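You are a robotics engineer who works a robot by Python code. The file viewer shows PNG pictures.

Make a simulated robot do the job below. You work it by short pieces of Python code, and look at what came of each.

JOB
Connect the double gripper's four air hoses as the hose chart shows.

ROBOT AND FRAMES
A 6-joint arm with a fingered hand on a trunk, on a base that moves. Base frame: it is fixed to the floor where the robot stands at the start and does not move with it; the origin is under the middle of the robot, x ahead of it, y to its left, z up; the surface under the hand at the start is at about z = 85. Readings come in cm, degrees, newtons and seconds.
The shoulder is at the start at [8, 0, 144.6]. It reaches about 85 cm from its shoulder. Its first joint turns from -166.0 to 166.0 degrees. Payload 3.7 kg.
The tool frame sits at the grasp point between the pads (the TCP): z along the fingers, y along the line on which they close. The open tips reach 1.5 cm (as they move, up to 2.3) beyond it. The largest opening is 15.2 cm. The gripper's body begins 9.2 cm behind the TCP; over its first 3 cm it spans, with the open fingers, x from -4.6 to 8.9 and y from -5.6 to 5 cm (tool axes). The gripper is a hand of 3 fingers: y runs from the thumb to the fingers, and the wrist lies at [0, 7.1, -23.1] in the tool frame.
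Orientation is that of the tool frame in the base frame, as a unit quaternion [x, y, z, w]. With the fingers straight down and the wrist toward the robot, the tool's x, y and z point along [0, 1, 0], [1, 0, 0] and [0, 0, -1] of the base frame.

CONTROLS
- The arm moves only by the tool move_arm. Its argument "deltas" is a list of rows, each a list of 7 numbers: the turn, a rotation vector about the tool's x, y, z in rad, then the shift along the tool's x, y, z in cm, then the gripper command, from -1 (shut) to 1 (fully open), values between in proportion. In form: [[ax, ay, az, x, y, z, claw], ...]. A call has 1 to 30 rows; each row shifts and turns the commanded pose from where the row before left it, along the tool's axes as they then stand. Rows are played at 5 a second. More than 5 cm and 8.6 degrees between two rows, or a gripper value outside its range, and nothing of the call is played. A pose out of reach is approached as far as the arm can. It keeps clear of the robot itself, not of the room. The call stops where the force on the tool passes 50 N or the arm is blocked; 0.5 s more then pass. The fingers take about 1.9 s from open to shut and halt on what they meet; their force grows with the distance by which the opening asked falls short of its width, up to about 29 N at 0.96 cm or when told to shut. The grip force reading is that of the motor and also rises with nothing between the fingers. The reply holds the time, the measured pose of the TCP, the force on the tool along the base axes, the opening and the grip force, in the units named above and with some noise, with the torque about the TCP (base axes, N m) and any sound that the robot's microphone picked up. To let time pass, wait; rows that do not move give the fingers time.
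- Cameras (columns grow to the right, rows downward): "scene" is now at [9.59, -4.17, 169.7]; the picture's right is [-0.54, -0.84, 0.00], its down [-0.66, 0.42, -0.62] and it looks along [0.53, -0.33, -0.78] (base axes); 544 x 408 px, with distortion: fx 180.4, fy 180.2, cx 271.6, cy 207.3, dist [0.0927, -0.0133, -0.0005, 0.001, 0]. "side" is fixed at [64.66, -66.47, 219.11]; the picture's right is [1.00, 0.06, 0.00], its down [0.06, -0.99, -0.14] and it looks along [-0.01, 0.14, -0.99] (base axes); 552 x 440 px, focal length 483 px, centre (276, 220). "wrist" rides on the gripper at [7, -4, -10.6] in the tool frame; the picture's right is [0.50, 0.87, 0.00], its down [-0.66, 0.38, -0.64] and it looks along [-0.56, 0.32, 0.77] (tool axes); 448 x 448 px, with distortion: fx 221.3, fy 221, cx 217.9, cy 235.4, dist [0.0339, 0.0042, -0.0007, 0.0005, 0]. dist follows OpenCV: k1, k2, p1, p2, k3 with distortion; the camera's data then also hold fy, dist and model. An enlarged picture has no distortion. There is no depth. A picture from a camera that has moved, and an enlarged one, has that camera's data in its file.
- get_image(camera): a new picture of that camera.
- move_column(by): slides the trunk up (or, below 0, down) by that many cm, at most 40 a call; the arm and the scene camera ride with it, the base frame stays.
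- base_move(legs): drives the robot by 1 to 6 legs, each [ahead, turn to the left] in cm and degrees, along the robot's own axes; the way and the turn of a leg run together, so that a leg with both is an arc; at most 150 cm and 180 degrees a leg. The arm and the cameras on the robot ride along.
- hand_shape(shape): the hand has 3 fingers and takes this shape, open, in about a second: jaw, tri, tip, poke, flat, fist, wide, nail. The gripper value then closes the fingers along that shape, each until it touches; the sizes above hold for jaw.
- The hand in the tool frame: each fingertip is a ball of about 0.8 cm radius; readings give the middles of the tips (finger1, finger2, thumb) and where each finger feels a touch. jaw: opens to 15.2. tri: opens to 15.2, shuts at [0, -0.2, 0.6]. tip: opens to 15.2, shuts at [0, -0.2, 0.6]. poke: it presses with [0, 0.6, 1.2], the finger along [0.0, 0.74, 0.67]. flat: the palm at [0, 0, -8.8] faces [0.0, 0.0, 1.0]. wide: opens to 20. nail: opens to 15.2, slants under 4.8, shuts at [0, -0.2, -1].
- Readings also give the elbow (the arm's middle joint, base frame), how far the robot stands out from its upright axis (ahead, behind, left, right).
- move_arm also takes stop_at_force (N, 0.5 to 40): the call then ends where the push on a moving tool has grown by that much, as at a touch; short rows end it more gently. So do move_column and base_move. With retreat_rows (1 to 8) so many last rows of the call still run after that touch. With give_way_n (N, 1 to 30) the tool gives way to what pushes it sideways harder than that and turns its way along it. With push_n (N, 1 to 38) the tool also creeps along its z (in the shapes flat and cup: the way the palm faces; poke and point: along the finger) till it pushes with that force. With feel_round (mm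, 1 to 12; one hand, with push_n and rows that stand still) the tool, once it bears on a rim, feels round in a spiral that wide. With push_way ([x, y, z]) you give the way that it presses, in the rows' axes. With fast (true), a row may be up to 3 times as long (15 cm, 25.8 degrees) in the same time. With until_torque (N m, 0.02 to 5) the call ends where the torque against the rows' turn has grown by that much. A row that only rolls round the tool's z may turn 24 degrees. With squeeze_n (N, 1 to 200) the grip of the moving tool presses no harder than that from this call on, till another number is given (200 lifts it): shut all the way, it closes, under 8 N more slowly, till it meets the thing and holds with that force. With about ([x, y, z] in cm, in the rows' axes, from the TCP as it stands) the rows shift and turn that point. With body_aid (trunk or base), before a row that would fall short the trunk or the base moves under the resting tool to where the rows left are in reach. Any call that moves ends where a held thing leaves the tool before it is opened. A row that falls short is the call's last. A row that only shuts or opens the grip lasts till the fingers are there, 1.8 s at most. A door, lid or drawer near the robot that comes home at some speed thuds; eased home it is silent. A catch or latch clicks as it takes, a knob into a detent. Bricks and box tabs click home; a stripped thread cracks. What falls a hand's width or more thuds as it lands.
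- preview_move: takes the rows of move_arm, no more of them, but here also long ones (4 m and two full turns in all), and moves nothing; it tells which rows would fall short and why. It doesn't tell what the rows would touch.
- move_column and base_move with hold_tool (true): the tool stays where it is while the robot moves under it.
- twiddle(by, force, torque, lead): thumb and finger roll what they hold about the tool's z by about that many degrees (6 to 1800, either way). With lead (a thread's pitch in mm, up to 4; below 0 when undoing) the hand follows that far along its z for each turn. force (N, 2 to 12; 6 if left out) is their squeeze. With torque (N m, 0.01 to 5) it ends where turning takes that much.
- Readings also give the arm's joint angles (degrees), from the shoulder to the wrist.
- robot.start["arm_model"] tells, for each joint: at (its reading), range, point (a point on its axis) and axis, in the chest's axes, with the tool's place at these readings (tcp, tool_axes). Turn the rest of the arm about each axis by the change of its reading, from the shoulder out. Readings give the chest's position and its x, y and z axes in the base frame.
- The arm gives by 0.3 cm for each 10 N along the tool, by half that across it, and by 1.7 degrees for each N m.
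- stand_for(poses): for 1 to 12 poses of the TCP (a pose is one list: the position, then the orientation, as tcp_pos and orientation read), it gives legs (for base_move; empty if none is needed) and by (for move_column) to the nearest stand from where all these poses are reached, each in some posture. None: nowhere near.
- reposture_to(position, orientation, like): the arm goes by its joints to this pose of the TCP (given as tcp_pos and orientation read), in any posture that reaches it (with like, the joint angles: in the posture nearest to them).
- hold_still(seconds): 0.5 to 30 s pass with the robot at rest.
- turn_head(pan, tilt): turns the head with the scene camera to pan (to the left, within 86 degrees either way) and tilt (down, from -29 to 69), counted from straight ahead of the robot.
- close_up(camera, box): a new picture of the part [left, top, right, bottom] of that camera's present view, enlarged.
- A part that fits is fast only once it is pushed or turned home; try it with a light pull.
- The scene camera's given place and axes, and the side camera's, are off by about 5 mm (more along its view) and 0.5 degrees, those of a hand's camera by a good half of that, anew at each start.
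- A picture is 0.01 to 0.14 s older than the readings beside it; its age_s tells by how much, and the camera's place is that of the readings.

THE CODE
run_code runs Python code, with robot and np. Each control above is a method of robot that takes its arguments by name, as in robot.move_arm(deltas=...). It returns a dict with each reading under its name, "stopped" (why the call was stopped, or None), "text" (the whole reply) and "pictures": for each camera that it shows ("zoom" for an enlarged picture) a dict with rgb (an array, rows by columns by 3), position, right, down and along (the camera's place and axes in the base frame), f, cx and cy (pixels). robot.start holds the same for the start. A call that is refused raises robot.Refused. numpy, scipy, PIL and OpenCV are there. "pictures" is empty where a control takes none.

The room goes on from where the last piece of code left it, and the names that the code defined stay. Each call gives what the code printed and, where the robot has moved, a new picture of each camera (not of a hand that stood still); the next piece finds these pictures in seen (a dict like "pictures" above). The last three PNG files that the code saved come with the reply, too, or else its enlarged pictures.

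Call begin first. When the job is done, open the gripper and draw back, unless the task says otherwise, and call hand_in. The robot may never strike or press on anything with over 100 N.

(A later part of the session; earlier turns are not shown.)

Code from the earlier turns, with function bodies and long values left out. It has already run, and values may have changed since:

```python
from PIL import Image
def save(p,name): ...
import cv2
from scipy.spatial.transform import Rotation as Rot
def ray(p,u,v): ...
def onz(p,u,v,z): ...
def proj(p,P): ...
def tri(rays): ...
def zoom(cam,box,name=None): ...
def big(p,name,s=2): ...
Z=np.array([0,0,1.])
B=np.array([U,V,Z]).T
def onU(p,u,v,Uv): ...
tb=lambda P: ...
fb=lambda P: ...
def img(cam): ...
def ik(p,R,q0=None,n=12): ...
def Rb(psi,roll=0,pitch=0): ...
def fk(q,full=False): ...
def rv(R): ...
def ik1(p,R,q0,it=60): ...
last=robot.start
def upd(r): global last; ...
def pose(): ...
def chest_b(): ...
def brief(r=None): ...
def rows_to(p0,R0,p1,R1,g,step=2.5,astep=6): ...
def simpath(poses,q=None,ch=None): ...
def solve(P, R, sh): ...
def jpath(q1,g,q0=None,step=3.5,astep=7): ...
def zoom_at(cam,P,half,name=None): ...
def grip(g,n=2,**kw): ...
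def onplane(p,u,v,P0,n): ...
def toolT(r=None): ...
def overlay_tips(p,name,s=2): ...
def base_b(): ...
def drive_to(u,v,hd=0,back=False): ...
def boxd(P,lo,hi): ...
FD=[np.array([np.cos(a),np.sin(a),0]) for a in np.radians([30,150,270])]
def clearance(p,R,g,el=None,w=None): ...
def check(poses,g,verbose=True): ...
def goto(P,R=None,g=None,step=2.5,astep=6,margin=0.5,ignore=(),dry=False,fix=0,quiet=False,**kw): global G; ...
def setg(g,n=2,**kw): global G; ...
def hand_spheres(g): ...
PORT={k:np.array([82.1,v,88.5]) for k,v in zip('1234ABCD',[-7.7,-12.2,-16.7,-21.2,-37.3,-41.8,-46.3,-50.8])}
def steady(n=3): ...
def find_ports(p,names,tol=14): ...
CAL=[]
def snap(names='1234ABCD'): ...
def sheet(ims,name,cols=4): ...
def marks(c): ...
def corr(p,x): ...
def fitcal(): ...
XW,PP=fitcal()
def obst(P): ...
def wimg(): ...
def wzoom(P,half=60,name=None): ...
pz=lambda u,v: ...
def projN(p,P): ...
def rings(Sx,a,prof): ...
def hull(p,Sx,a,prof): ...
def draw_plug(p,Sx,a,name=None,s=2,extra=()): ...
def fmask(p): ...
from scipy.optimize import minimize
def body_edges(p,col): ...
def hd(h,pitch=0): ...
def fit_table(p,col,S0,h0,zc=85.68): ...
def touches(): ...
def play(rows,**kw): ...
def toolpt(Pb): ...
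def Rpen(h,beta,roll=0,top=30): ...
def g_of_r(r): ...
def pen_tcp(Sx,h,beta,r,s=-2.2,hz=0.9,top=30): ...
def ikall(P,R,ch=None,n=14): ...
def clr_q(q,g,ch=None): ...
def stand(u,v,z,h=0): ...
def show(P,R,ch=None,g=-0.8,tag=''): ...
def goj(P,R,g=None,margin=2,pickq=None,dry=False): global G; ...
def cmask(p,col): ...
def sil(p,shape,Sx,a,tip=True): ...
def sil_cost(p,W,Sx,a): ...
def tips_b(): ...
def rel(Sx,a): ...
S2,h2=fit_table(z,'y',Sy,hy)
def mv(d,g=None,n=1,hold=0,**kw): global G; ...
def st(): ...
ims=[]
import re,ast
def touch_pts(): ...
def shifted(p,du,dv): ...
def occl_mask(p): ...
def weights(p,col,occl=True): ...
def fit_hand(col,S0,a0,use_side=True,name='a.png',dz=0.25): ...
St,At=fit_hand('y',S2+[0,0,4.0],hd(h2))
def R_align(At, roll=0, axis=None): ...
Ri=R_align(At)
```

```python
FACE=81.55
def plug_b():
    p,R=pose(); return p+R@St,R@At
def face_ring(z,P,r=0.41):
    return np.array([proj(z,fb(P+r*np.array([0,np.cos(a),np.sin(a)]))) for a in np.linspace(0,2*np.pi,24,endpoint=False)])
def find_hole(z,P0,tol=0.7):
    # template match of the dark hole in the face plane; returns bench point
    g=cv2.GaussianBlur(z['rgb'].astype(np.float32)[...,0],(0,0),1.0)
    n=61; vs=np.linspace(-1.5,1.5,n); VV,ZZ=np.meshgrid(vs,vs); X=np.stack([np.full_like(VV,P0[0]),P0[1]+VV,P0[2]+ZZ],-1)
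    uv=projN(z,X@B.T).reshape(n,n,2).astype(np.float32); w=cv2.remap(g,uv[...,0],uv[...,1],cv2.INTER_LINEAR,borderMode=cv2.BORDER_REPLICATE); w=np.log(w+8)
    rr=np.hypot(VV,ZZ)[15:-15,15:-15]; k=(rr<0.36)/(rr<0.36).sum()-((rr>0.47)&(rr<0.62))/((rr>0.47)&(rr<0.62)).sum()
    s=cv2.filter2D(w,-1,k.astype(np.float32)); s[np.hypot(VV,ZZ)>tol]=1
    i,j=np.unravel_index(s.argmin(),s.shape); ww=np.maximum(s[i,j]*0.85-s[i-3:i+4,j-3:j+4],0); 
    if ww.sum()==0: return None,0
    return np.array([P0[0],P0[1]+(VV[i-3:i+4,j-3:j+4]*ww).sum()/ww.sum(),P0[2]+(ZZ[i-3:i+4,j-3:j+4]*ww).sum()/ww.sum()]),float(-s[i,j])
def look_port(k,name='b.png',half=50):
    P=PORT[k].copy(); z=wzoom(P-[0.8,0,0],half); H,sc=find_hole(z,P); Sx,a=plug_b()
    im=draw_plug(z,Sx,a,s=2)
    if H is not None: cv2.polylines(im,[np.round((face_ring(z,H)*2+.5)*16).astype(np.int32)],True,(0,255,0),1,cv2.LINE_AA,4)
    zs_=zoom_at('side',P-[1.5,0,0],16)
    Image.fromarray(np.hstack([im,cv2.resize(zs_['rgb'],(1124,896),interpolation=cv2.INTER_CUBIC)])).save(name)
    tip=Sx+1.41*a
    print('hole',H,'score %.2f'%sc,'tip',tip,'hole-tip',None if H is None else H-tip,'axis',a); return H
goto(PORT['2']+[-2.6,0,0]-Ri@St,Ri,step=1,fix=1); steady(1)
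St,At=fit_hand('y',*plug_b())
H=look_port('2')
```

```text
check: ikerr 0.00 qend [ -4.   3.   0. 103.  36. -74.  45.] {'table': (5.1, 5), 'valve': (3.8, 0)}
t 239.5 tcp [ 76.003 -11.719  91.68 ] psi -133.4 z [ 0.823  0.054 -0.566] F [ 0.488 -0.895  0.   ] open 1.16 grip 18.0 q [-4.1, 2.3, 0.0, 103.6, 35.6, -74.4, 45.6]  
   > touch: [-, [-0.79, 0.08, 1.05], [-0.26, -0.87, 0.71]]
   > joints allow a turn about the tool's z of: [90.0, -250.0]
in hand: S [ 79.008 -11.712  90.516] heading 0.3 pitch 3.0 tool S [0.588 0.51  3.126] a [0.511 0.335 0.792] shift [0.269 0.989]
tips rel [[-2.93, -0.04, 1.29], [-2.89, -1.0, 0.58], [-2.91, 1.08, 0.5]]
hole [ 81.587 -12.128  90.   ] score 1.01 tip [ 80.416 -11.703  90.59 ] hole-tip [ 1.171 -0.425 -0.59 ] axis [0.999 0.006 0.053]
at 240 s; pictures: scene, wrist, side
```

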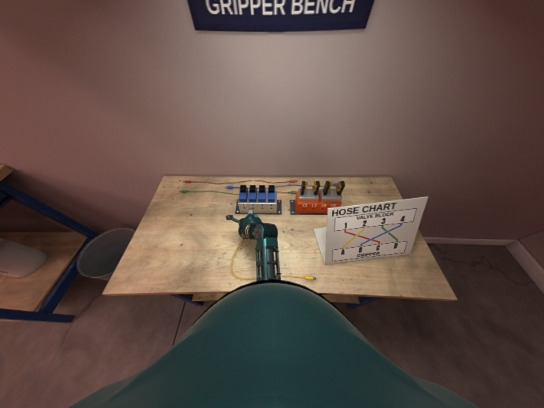

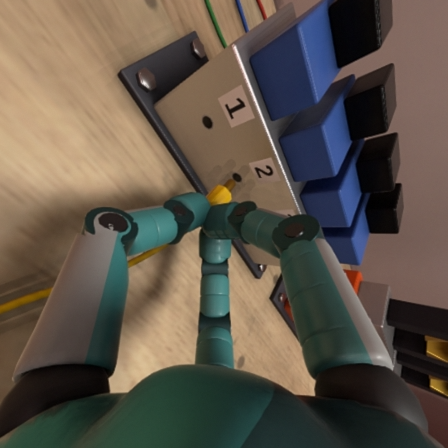

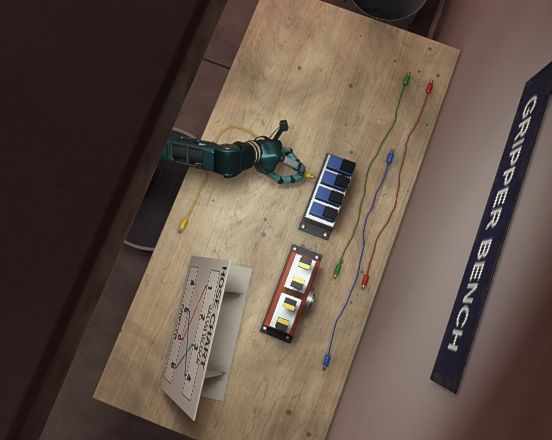

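View /workdir/runs/start0/b.png

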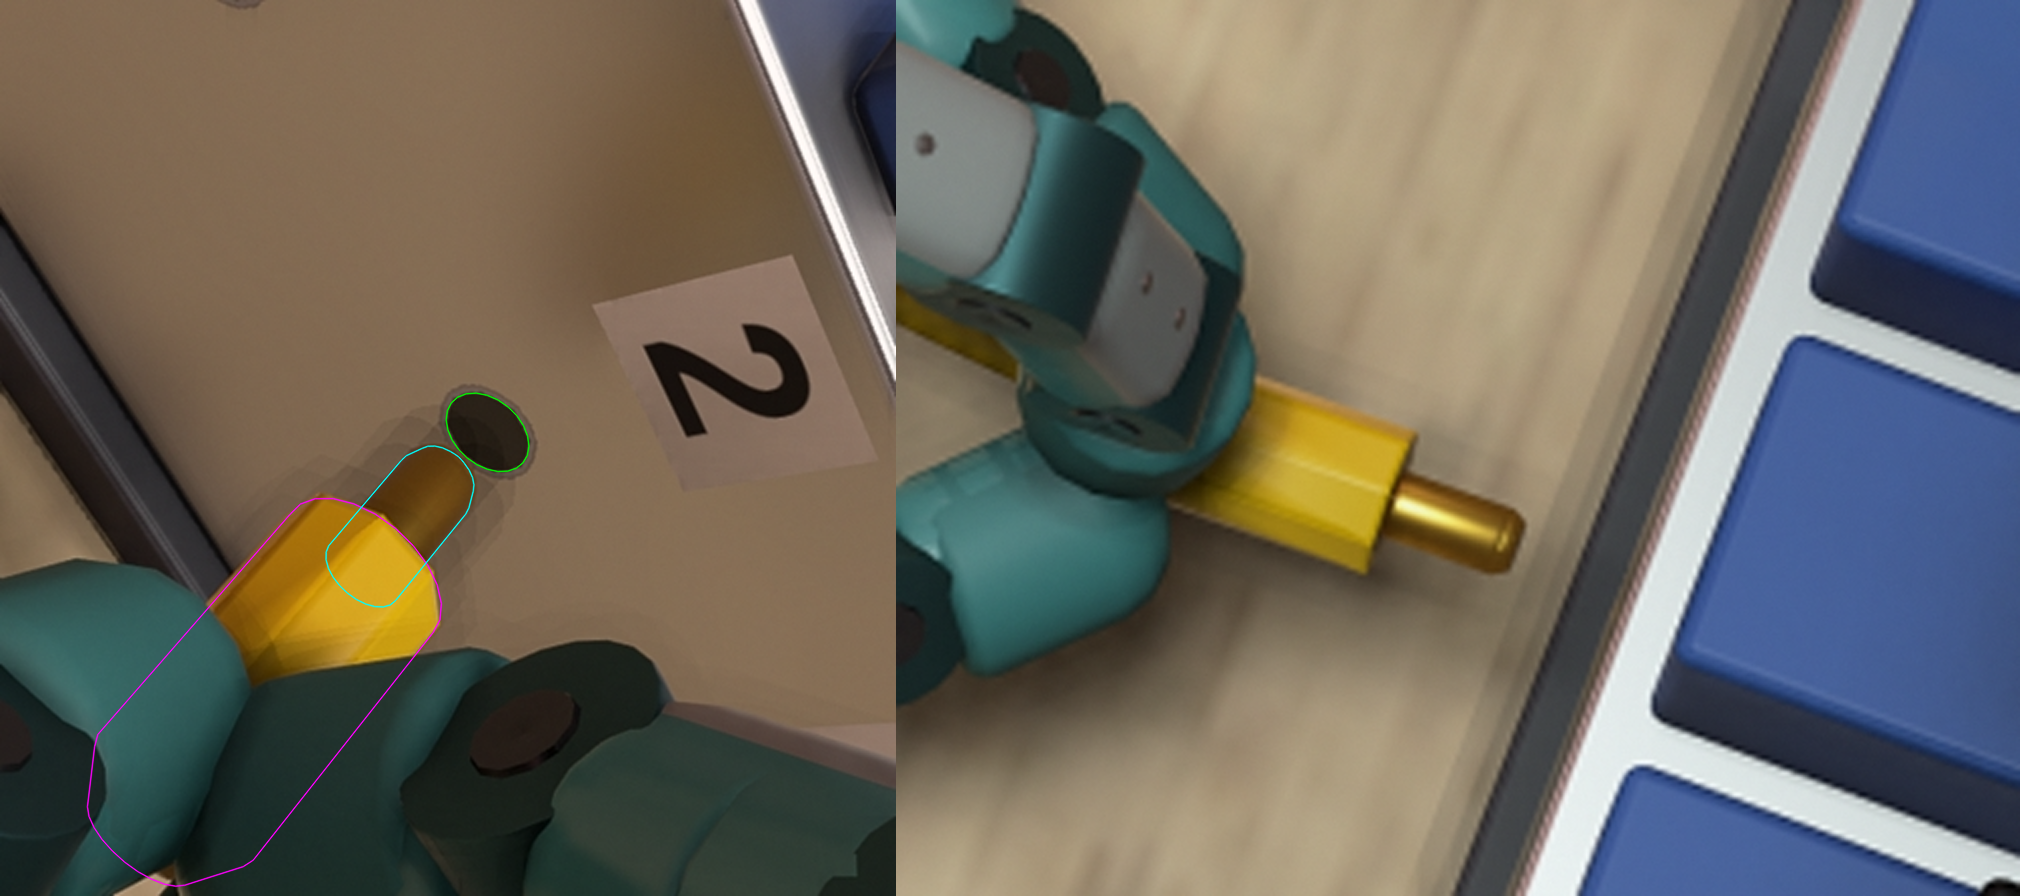

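View /workdir/runs/start0/a.png

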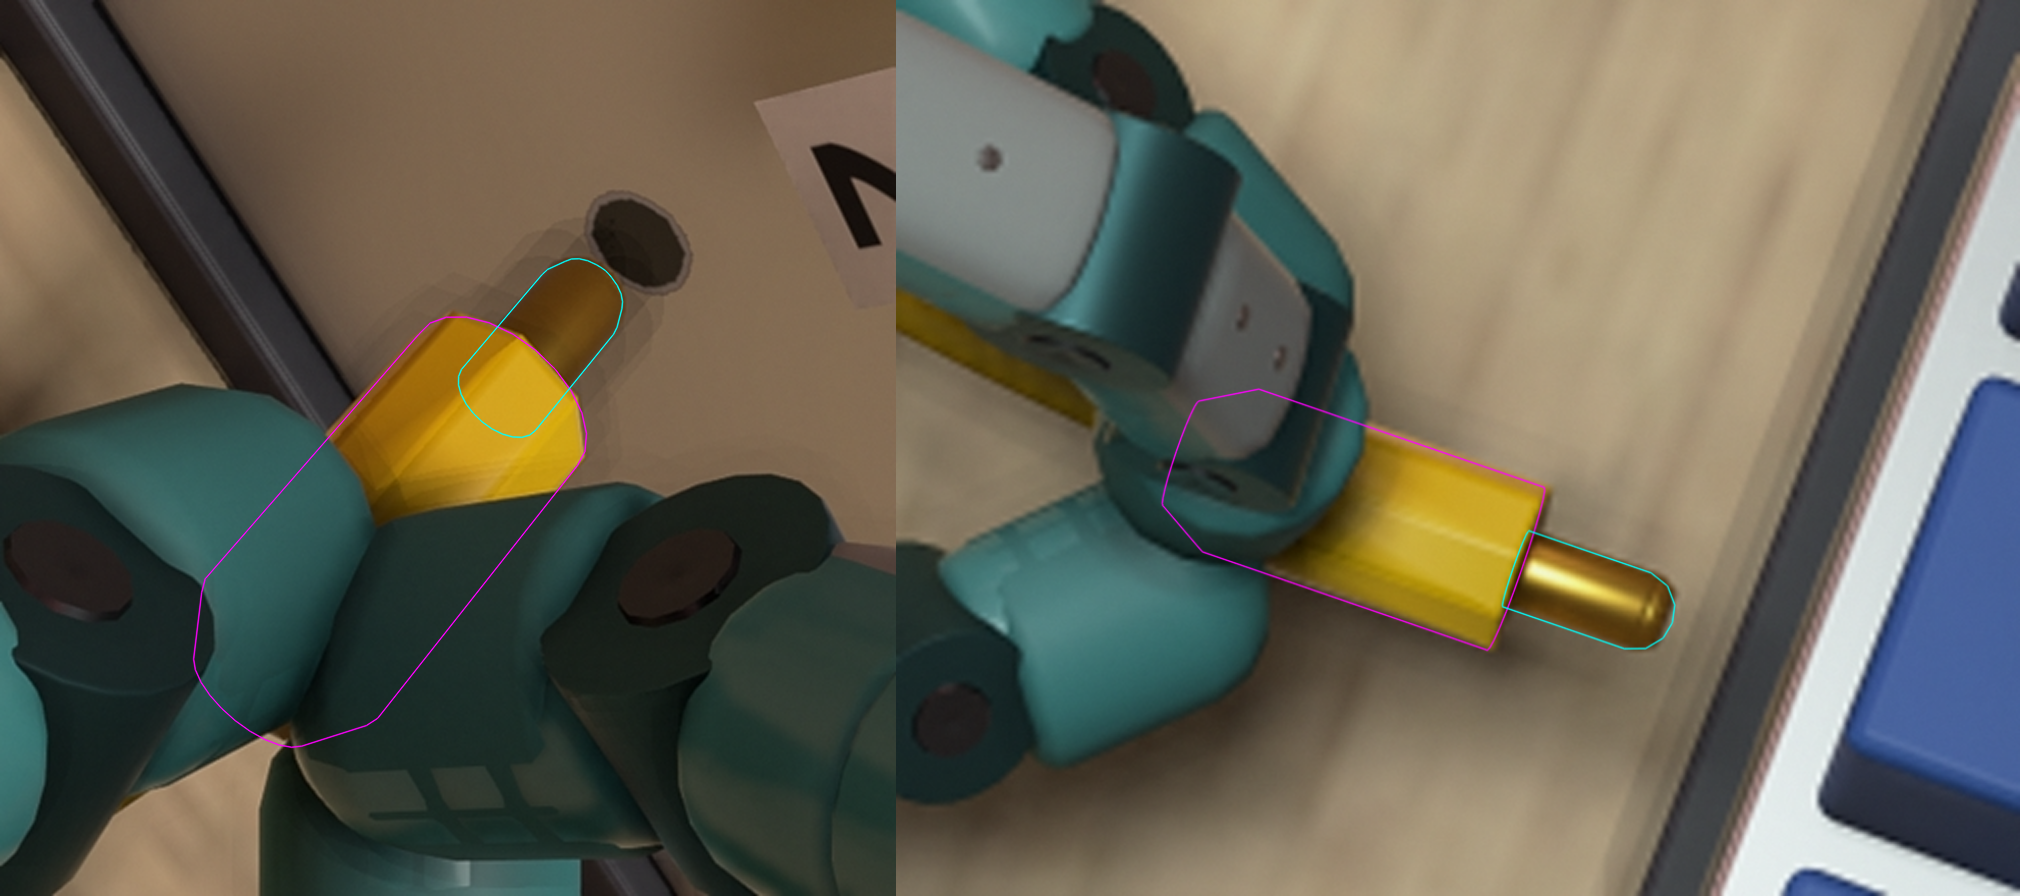

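```python
def two(a,b,name):
    h=760; f=lambda im: cv2.resize(im,(int(im.shape[1]*h/im.shape[0]),h),interpolation=cv2.INTER_CUBIC)
    Image.fromarray(np.hstack([f(a),f(b)])).save(name)
def look_port(k,name='b.png',half=45,hole=True):
    P=PORT[k].copy(); z=wzoom(P-[0.8,0,0],half); H,sc=find_hole(z,P); Sx,a=plug_b()
    im=draw_plug(z,Sx,a,s=2)
    if H is not None and hole: cv2.polylines(im,[np.round((face_ring(z,H)*2+.5)*16).astype(np.int32)],True,(0,255,0),1,cv2.LINE_AA,4)
    zs_=zoom_at('side',P-[1.5,0,0],16); two(im,zs_['rgb'],name)
    tip=Sx+1.41*a
    print('hole',H,'score %.2f'%sc,'tip',tip,'hole-tip',None if H is None else H-tip,'axis',a); return H
mv([0.6,-0.38,-0.55],n=3,hold=3); brief(); steady(1)
H=look_port('2')
```

```text
t 241.7 tcp [ 76.757 -12.154  91.01 ] psi -133.4 z [ 0.823  0.054 -0.566] F [-0.441  0.072  0.5  ] open 1.12 grip 17.6 q [-3.3, 3.1, 0.0, 101.4, 36.2, -73.7, 44.2]  
   > mean force: [0.25, 0.04, -0.37]
   > touch: [-, [-0.8, 0.12, 1.07], [-0.14, -0.78, 0.66]]
   > joints allow a turn about the tool's z of: [90.0, -250.0]
hole [ 81.587 -12.159  89.858] score 1.10 tip [ 81.176 -12.126  89.93 ] hole-tip [ 0.411 -0.032 -0.072] axis [0.999 0.006 0.053]
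at 242 s; pictures: scene, wrist, side, b.png
```

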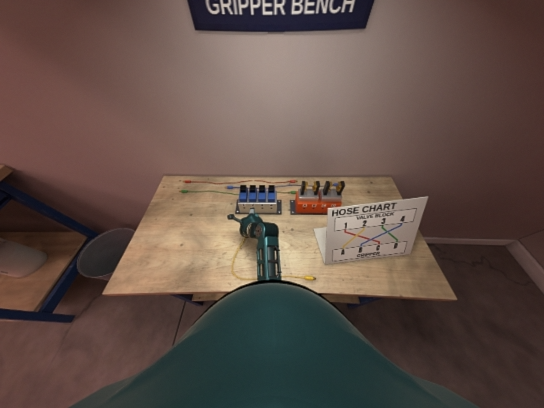

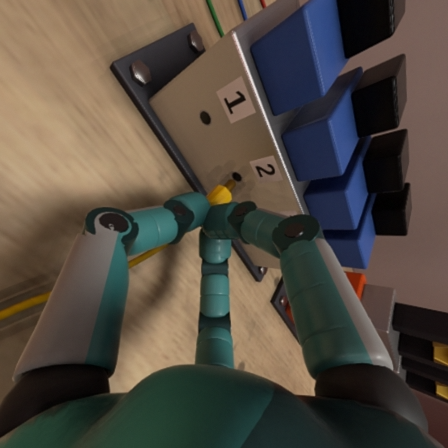

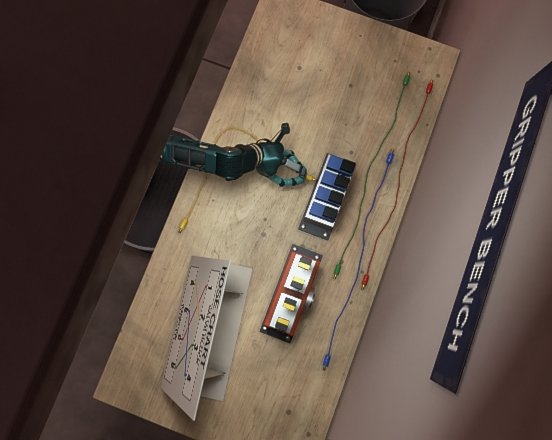

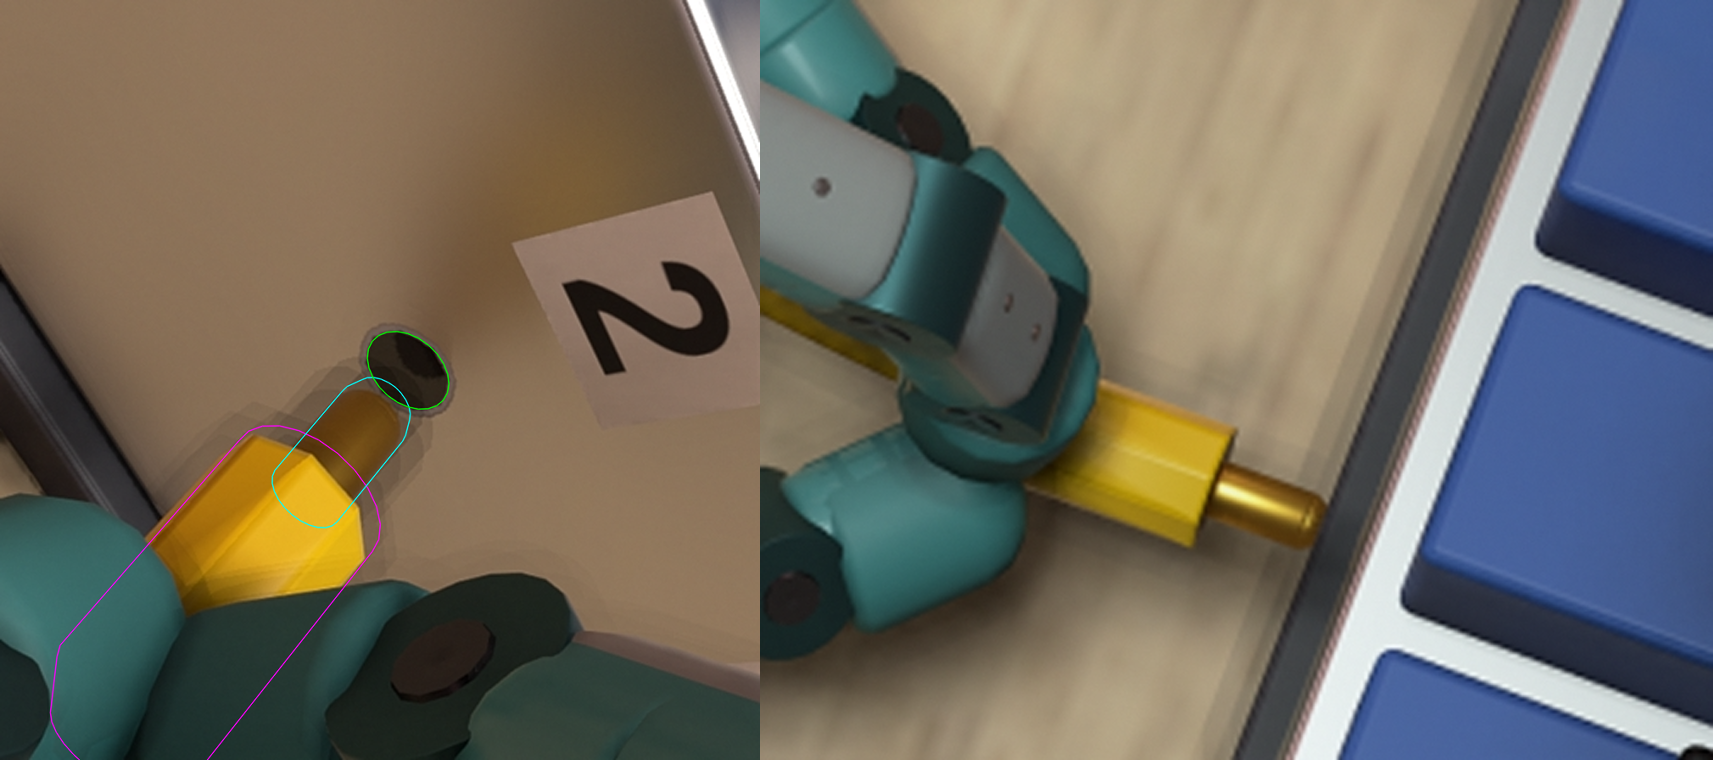

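```python
Rtc=Rot.from_matrix([c[1].T@np.array([c[2]['right'],c[2]['down'],c[2]['along']]).T for c in CAL]).mean().as_matrix()
ptc=np.mean([c[1].T@(c[2]['position']-c[0]) for c in CAL],0); print(ptc,np.std([c[1].T@(c[2]['position']-c[0]) for c in CAL],0))
_corr=corr
def corr(p,x):
    q=_corr(p,x); Rc=np.array([p['right'],p['down'],p['along']]).T; u_,s_,vt=np.linalg.svd(Rc); R=u_@vt@Rtc.T
    q['tool']=(tb(p['position']-R@ptc),B.T@R); return q
for i in range(5):
    upd(robot.hold_still(seconds=0.5)); z=wimg(); print(pose()[0],z['tool'][0],last['joint angles'],last['fingertips'])
```

```text
[  6.996  -4.017 -10.664] [0.071 0.102 0.067]
[ 76.757 -12.154  91.   ] [ 76.818 -12.176  91.002] [-3.3, 3.1, 0.0, 101.4, 36.2, -73.7, 44.2] [[-0.02, 0.04, 0.02], [-0.97, 0.62, 0.44], [-0.02, -1.22, 0.57]]
[ 76.757 -12.154  91.01 ] [ 76.829 -12.173  91.013] [-3.3, 3.1, 0.0, 101.4, 36.2, -73.7, 44.2] [[-0.02, 0.04, 0.02], [-0.97, 0.62, 0.44], [-0.02, -1.22, 0.57]]
[ 76.757 -12.154  91.01 ] [ 76.832 -12.183  91.013] [-3.3, 3.1, 0.0, 101.4, 36.2, -73.7, 44.2] [[-0.02, 0.04, 0.02], [-0.97, 0.62, 0.44], [-0.02, -1.22, 0.57]]
[ 76.757 -12.154  91.01 ] [ 76.831 -12.183  91.013] [-3.3, 3.1, 0.0, 101.4, 36.2, -73.7, 44.2] [[-0.02, 0.04, 0.02], [-0.97, 0.62, 0.44], [-0.02, -1.22, 0.57]]
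[ 76.757 -12.154  91.01 ] [ 76.829 -12.173  91.013] [-3.3, 3.1, 0.0, 101.4, 36.2, -73.7, 44.2] [[-0.02, 0.04, 0.02], [-0.97, 0.62, 0.44], [-0.02, -1.22, 0.57]]
at 245 s; pictures: scene, wrist, side
```

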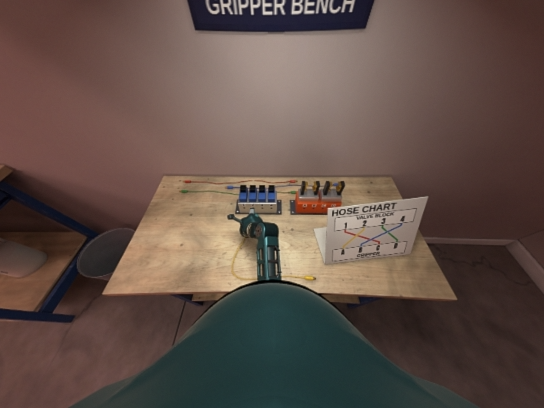

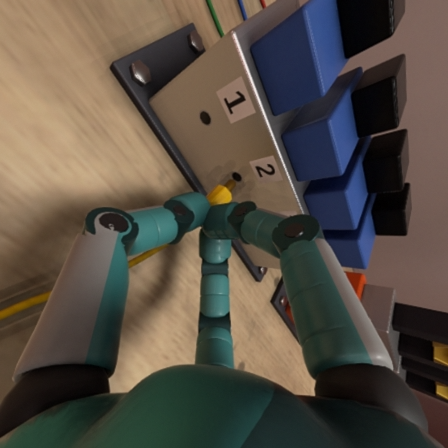

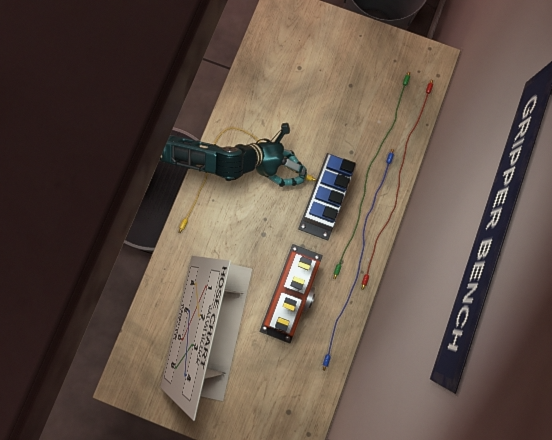

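```python
def fit_hand(col,S0,a0,use_side=True,name='a.png',dz=0.45):
    zw=wzoom(S0-0.3*a0,45); Ww=weights(zw,col); p,R=zw['tool']
    T=p+np.array(last['fingertips'])@R.T; mid=(T[1]+T[2])/2; lat=T[2]-T[1]; lat/=np.linalg.norm(lat)
    kw=(zw['f']/np.linalg.norm(fb(S0)-zw['position']))**2
    l0=np.cross(Z,a0); l0/=np.linalg.norm(l0); u0=np.cross(a0,l0)
    if use_side:
        zs_=zoom_at('side',S0,14); Ws=weights(zs_,col); ks=zs_['f']/np.linalg.norm(fb(S0)-zs_['position'])
        m=sil(zs_,Ws.shape,S0,a0).astype(np.float32)/255
        from scipy.signal import fftconvolve
        cr=fftconvolve(Ws,m[::-1,::-1],mode='full'); H_,W_=m.shape; w=int(2.0*ks); sub=cr[H_-1-w:H_+w,W_-1-w:W_+w]; iv,iu=np.unravel_index(sub.argmax(),sub.shape); sh0=np.array([iu-w,iv-w])/ks
    else: sh0=np.zeros(2)
    up=np.cross(a0,lat); up*=np.sign(up@(T[0]-mid))
    def un(x):
        a=a0+x[3]*0.3*l0+x[4]*0.3*u0; a/=np.linalg.norm(a); return S0+x[:3],a
    def f(x):
        Sx,a=un(x); c=sil_cost(zw,Ww,Sx,a)/kw
        if use_side: c+=sil_cost(shifted(zs_,x[5]*ks,x[6]*ks),Ws,Sx,a)/ks**2
        d=(mid-Sx)-((mid-Sx)@a)*a
        return c+1.0*(d@lat)**2+0.3*(d@up-dz)**2+0.02*(x[3]**2+x[4]**2)
    x=np.r_[np.zeros(5),sh0]
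    for s in (0.3,0.15,0.08):
        o=minimize(f,x,method='Nelder-Mead',options=dict(initial_simplex=np.vstack([x,x+s*np.eye(7)]),xatol=0.005,fatol=0.001,maxfev=500)); x=o.x
    Sx,a=un(x); i1=draw_plug(zw,Sx,a,s=2)
    two(i1,draw_plug(shifted(zs_,x[5]*ks,x[6]*ks),Sx,a,s=2) if use_side else i1,name)
    l=np.cross(Z,a); l/=np.linalg.norm(l); u=np.cross(a,l)
    print('in hand: S',Sx,'heading %.1f pitch %.1f'%(np.degrees(np.arctan2(a[1],a[0])),np.degrees(np.arcsin(a[2]))),'tool S',R.T@(Sx-p),'a',R.T@a,'shift',x[5:]); print('   tips rel',np.array([(T-Sx)@a,(T-Sx)@l,(T-Sx)@u]).T.round(2).tolist())
    return R.T@(Sx-p),R.T@a
def look_port(k,name='b.png',half=45,hole=True):
    P=PORT[k].copy(); z=wzoom(P-[0.8,0,0],half); H,sc=find_hole(z,P); p,R=z['tool']; Sx,a=p+R@St,R@At
    im=draw_plug(z,Sx,a,s=2)
    if H is not None and hole: cv2.polylines(im,[np.round((face_ring(z,H)*2+.5)*16).astype(np.int32)],True,(0,255,0),1,cv2.LINE_AA,4)
    zs_=zoom_at('side',P-[1.5,0,0],16); two(im,zs_['rgb'],name)
    tip=Sx+1.41*a; d=ray(z,*proj(z,fb(P)))[1]; d=B.T@d
    print('hole',H,'score %.2f'%sc,'tip',tip,'hole-tip',None if H is None else H-tip,'axis',a,'ray/U',d/d[0]); return H
St,At=fit_hand('y',*plug_b())
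H=look_port('2')
```

```text
in hand: S [ 79.62  -12.152  89.811] heading -0.5 pitch 3.6 tool S [0.439 0.416 2.978] a [0.509 0.352 0.786] shift [0.3   0.918]
   tips rel [[-2.69, -0.09, 1.36], [-2.64, -1.04, 0.65], [-2.7, 1.03, 0.57]]
hole [ 81.587 -12.153  89.87 ] score 1.13 tip [ 81.027 -12.164  89.9  ] hole-tip [ 0.56   0.011 -0.03 ] axis [ 0.998 -0.008  0.063] ray/U [ 1.    -0.507 -0.888]
at 245 s; pictures: a.png, b.png
```

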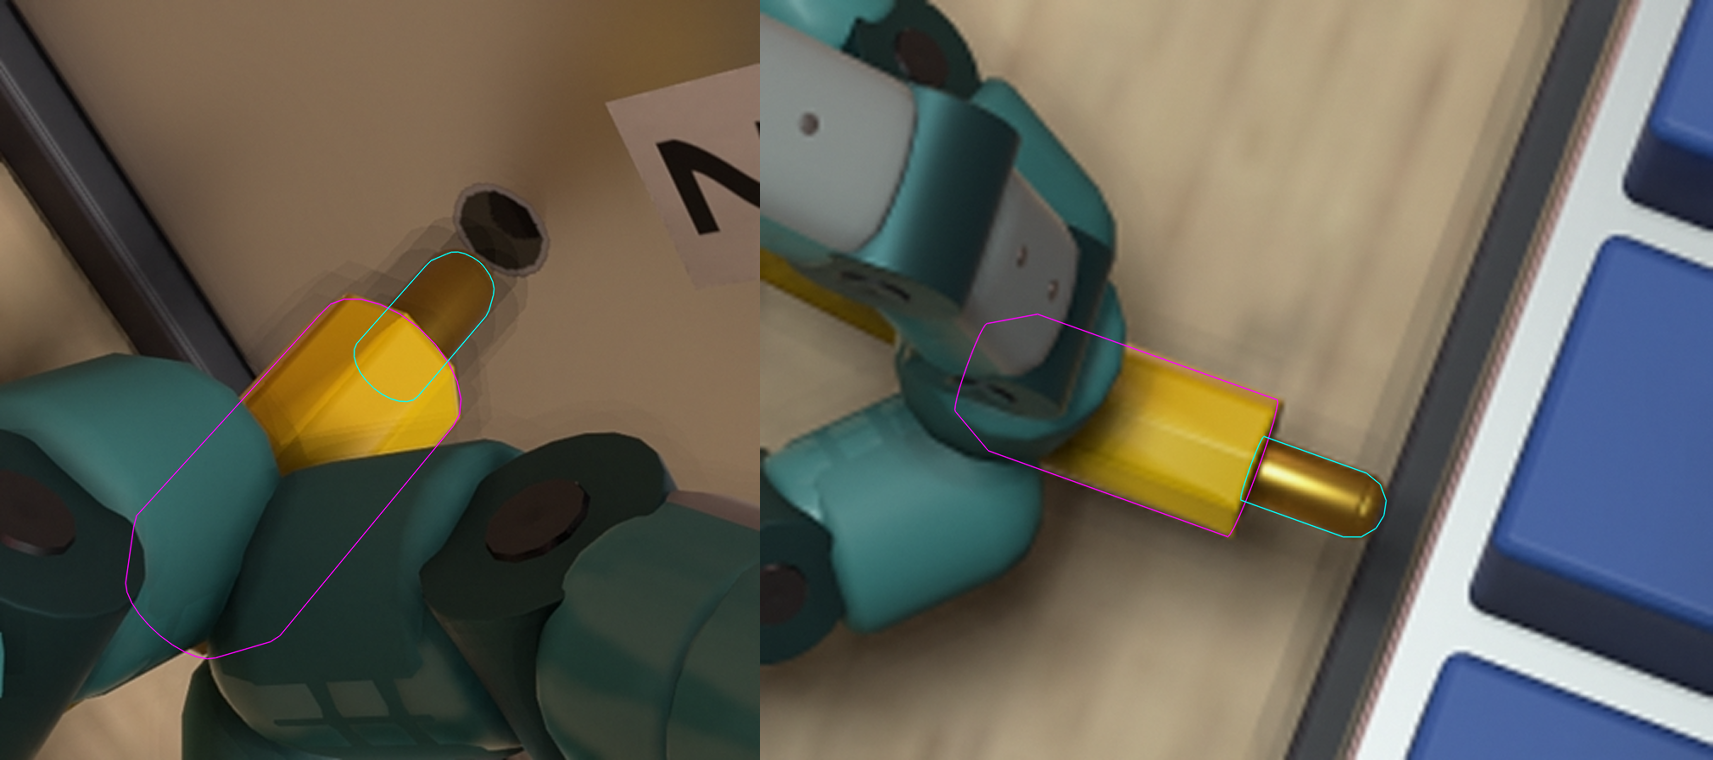

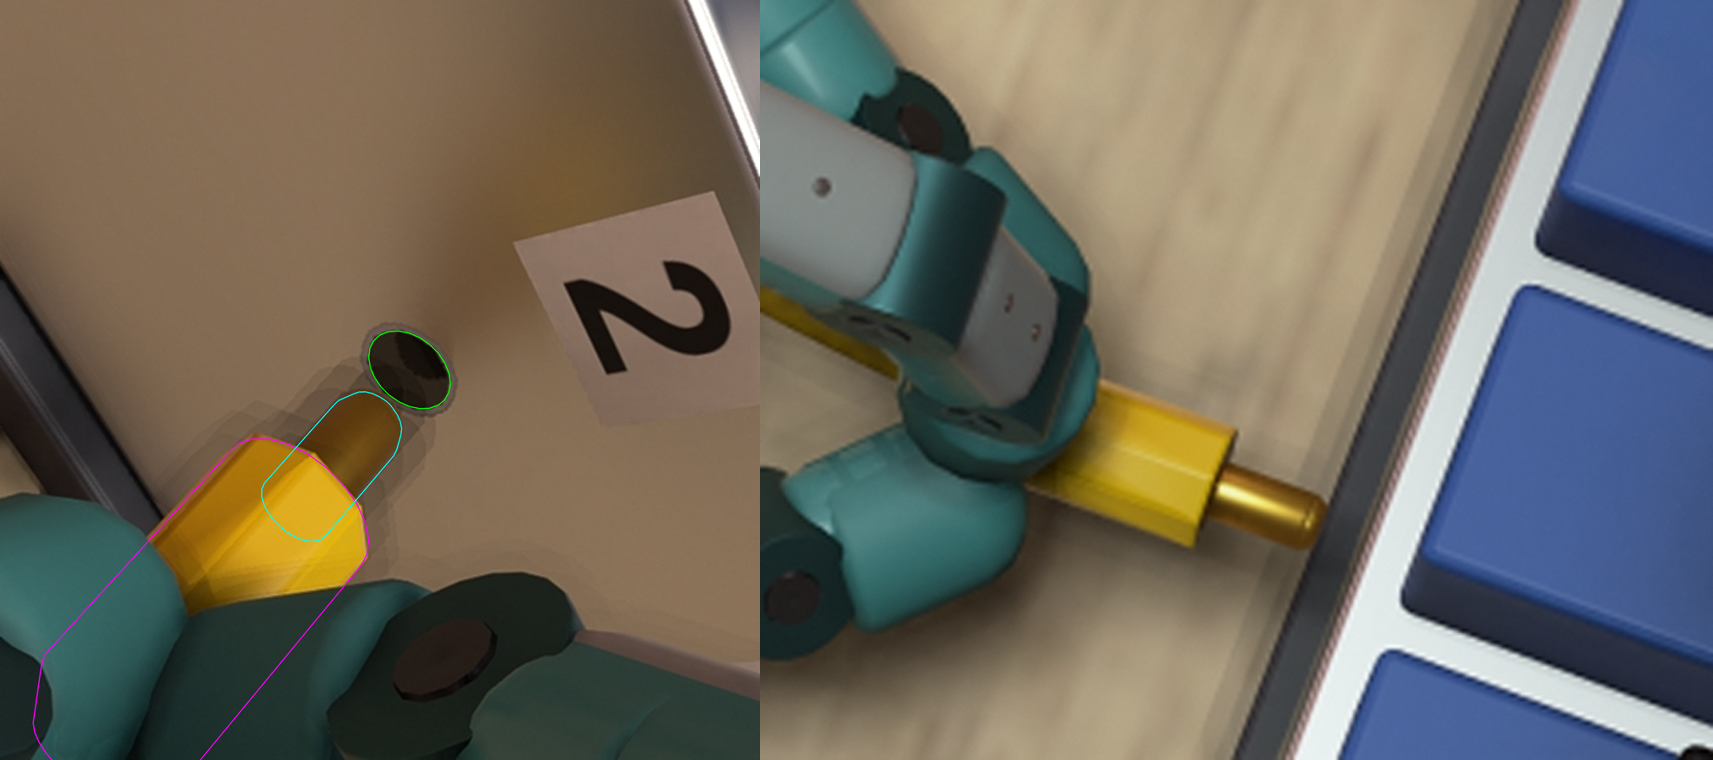

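```python
mv([1.2,0,0],n=12,hold=2,stop_at_force=4); brief(); steady(1); print(tb(last['mean force']))
H=look_port('2',hole=False)
```

```text
t 247.5 tcp [ 77.653 -12.106  91.1  ] psi -133.4 z [ 0.823  0.054 -0.566] F [-0.692  0.203  0.   ] open 1.13 grip 25.4 q [-3.3, 4.4, 0.0, 99.8, 36.3, -73.4, 43.9] STOP stopped in row 11: the force on the tool changed by as much as was asked; the commanded pose now lies on the row's line, as far along as the tool got
   > touch: [[-0.29, -0.24, 0.6], [-0.88, 0.11, 1.08], [-0.23, -0.81, 0.82]]
   > joints allow a turn about the tool's z of: [90.0, -240.0]
   > stopped in row 11: the force on the tool changed by as much as was asked; the commanded pose now lies on the row's line, as far along as the tool got
[-1.343 -0.397 -0.29 ]
hole [ 81.587 -12.121  89.939] score 0.38 tip [ 81.761 -12.184  89.877] hole-tip [-0.173  0.062  0.063] axis [ 0.998 -0.01   0.061] ray/U [ 1.    -0.541 -0.949]
at 248 s; pictures: scene, wrist, side, b.png
```

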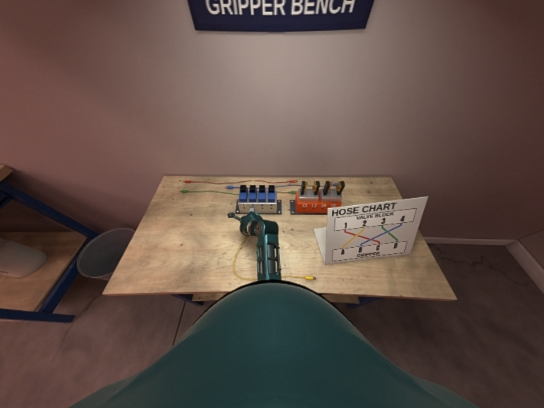

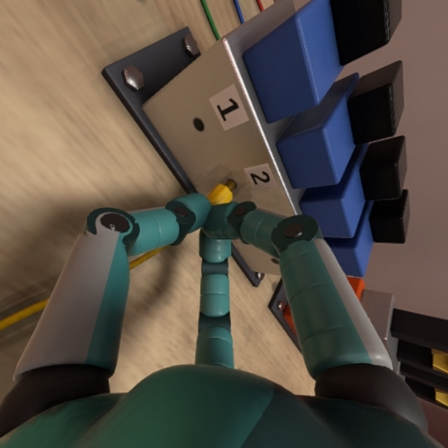

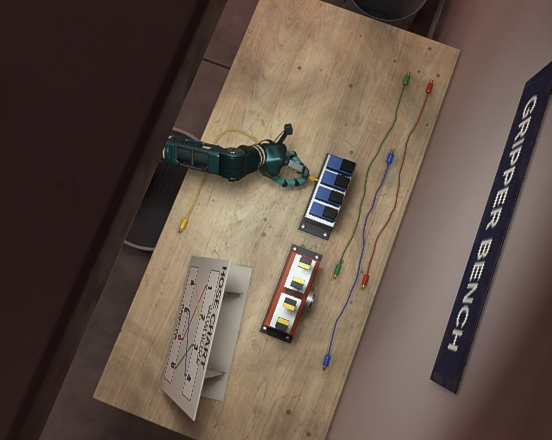

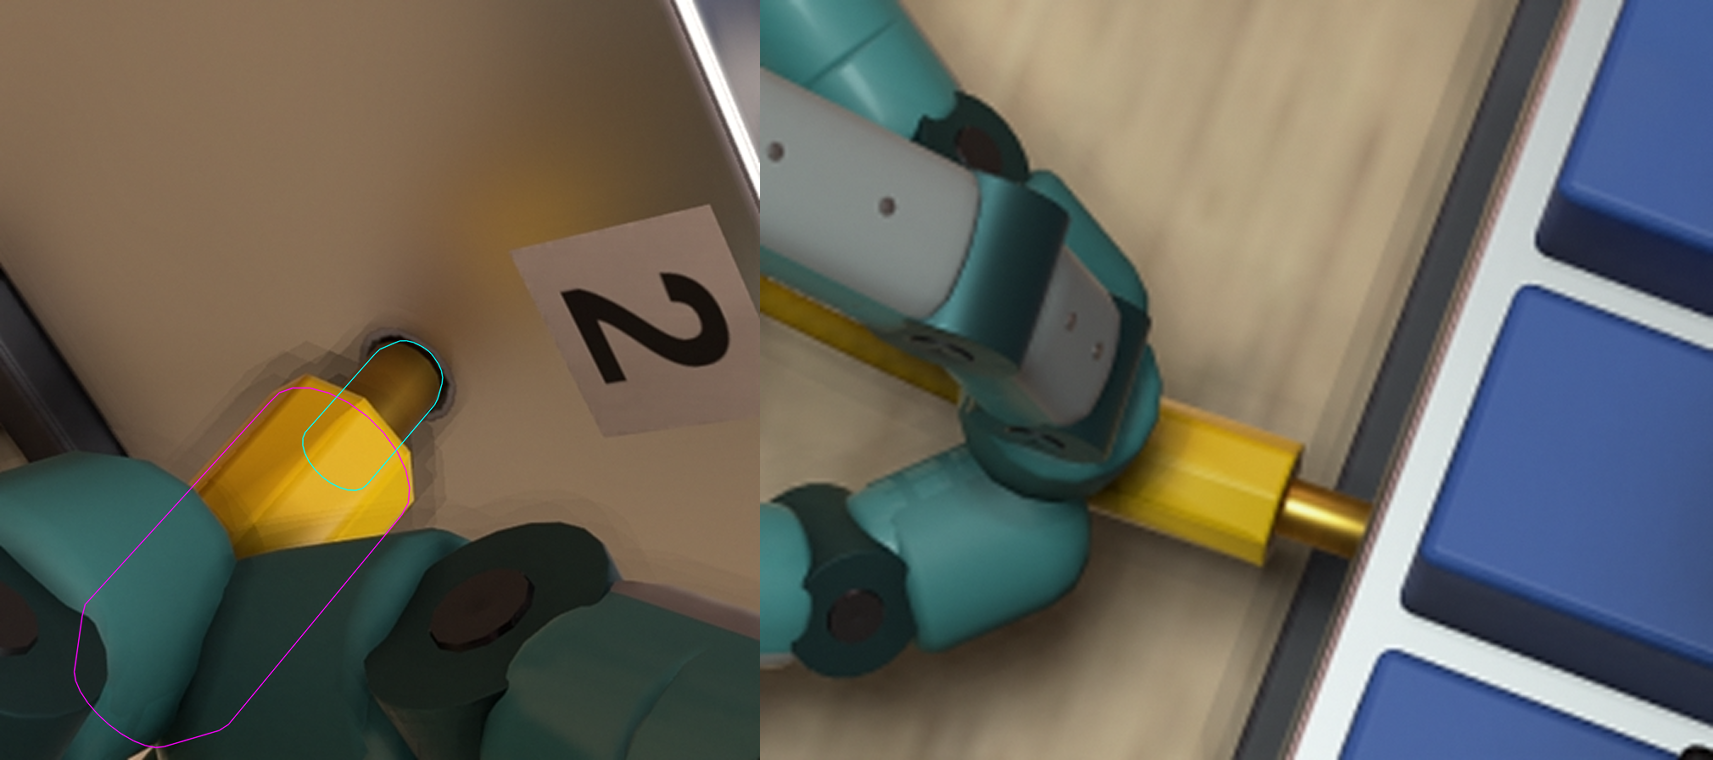

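```python
mv([1.3,0,0],n=10,hold=2,stop_at_force=15); brief(); steady(1); print(tb(last['mean force'])); brief()
H=look_port('2',hole=False)
```

```text
t 250.8 tcp [ 77.796 -12.061  90.99 ] psi -133.6 z [ 0.814  0.059 -0.577] F [-5.668 -0.299  3.4  ] open 1.02 grip 25.1 q [-3.2, 5.6, 0.0, 98.6, 36.5, -74.5, 44.3] STOP stopped in row 12: the force on the tool changed by as much as was asked; the commanded pose now lies on the row's line, as far along as the tool got
   > mean force: [-15.53, 4.83, 1.91]
   > touch: [[-0.35, -0.19, 0.54], [-0.88, 0.13, 1.06], [-0.16, -0.73, 0.88]]
   > joints allow a turn about the tool's z of: [90.0, -240.0]
   > stopped in row 12: the force on the tool changed by as much as was asked; the commanded pose now lies on the row's line, as far along as the tool got
[-6.604 -0.454  3.21 ]
t 251.3 tcp [ 77.793 -12.051  90.99 ] psi -133.7 z [ 0.815  0.059 -0.576] F [-5.148  0.387  2.5  ] open 1.02 grip 24.6 q [-3.2, 5.6, 0.0, 98.7, 36.4, -74.4, 44.3]  
   > mean force: [-6.44, 1.53, 3.21]
   > touch: [[-0.29, -0.21, 0.62], [-0.9, 0.04, 1.15], [-0.19, -0.83, 0.9]]
hole [ 81.587 -12.211  89.885] score 0.42 tip [ 82.064 -12.089  89.799] hole-tip [-0.477 -0.122  0.086] axis [ 0.999 -0.005  0.051] ray/U [ 1.    -0.563 -0.987]
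at 251 s; pictures: scene, wrist, side, b.png
```

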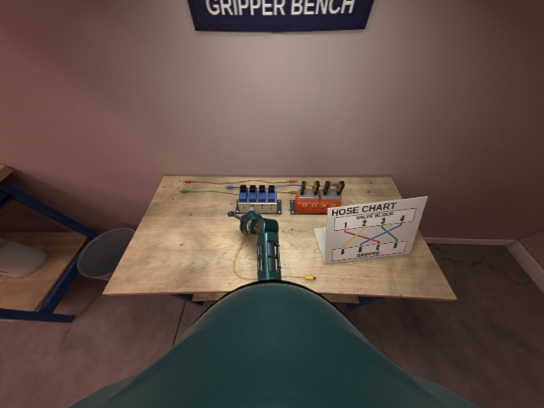

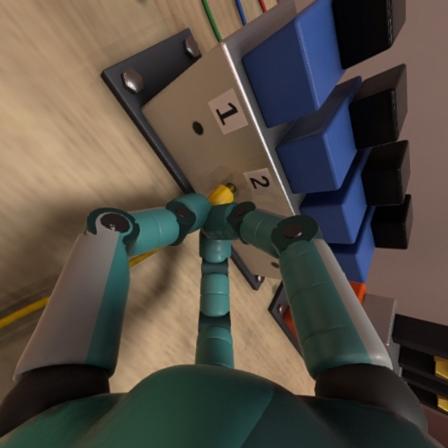

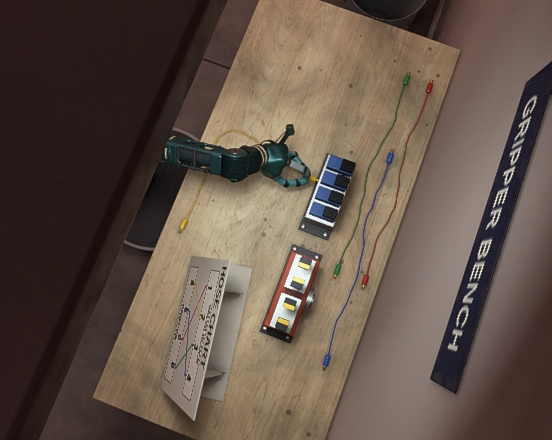

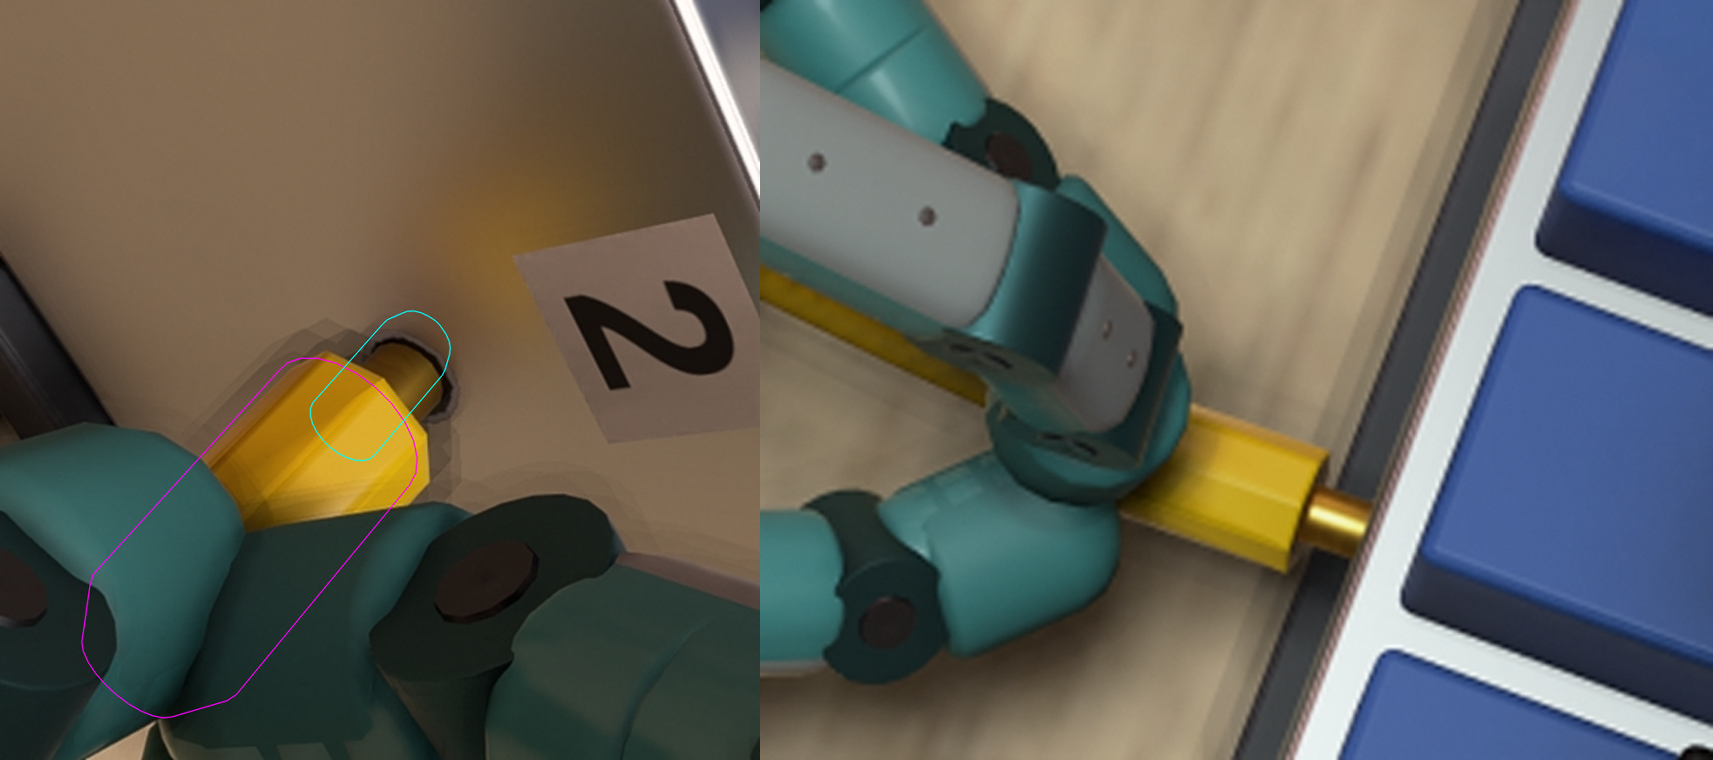

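```python
mv([0,0,0.12],n=1,hold=3); print(tb(last['mean force']))
mv([1.5,0,0.1],n=10,hold=2,stop_at_force=20); brief(); steady(1); print(tb(last['mean force']))
H=look_port('2',hole=False)
```

```text
[-6.152 -0.324  1.76 ]
t 254.8 tcp [ 78.717 -12.026  91.23 ] psi -134.2 z [ 0.807  0.063 -0.587] F [-16.829  -0.109   3.4  ] open 1.12 grip 24.9 q [-3.1, 7.8, 0.0, 96.5, 36.5, -75.2, 44.7]  
   > mean force: [-18.3, 5.38, 3.56]
   > touch: [-, [-1.02, 0.07, 1.23], [-0.37, -0.76, 0.74]]
   > joints allow a turn about the tool's z of: [90.0, -240.0]
[-16.396   0.015   3.17 ]
hole [ 81.587 -11.806  89.708] score 0.39 tip [ 83.05  -11.922  90.041] hole-tip [-1.463  0.116 -0.334] axis [ 0.999 -0.002  0.037] ray/U [ 1.    -0.641 -1.144]
at 255 s; pictures: scene, wrist, side, b.png
```

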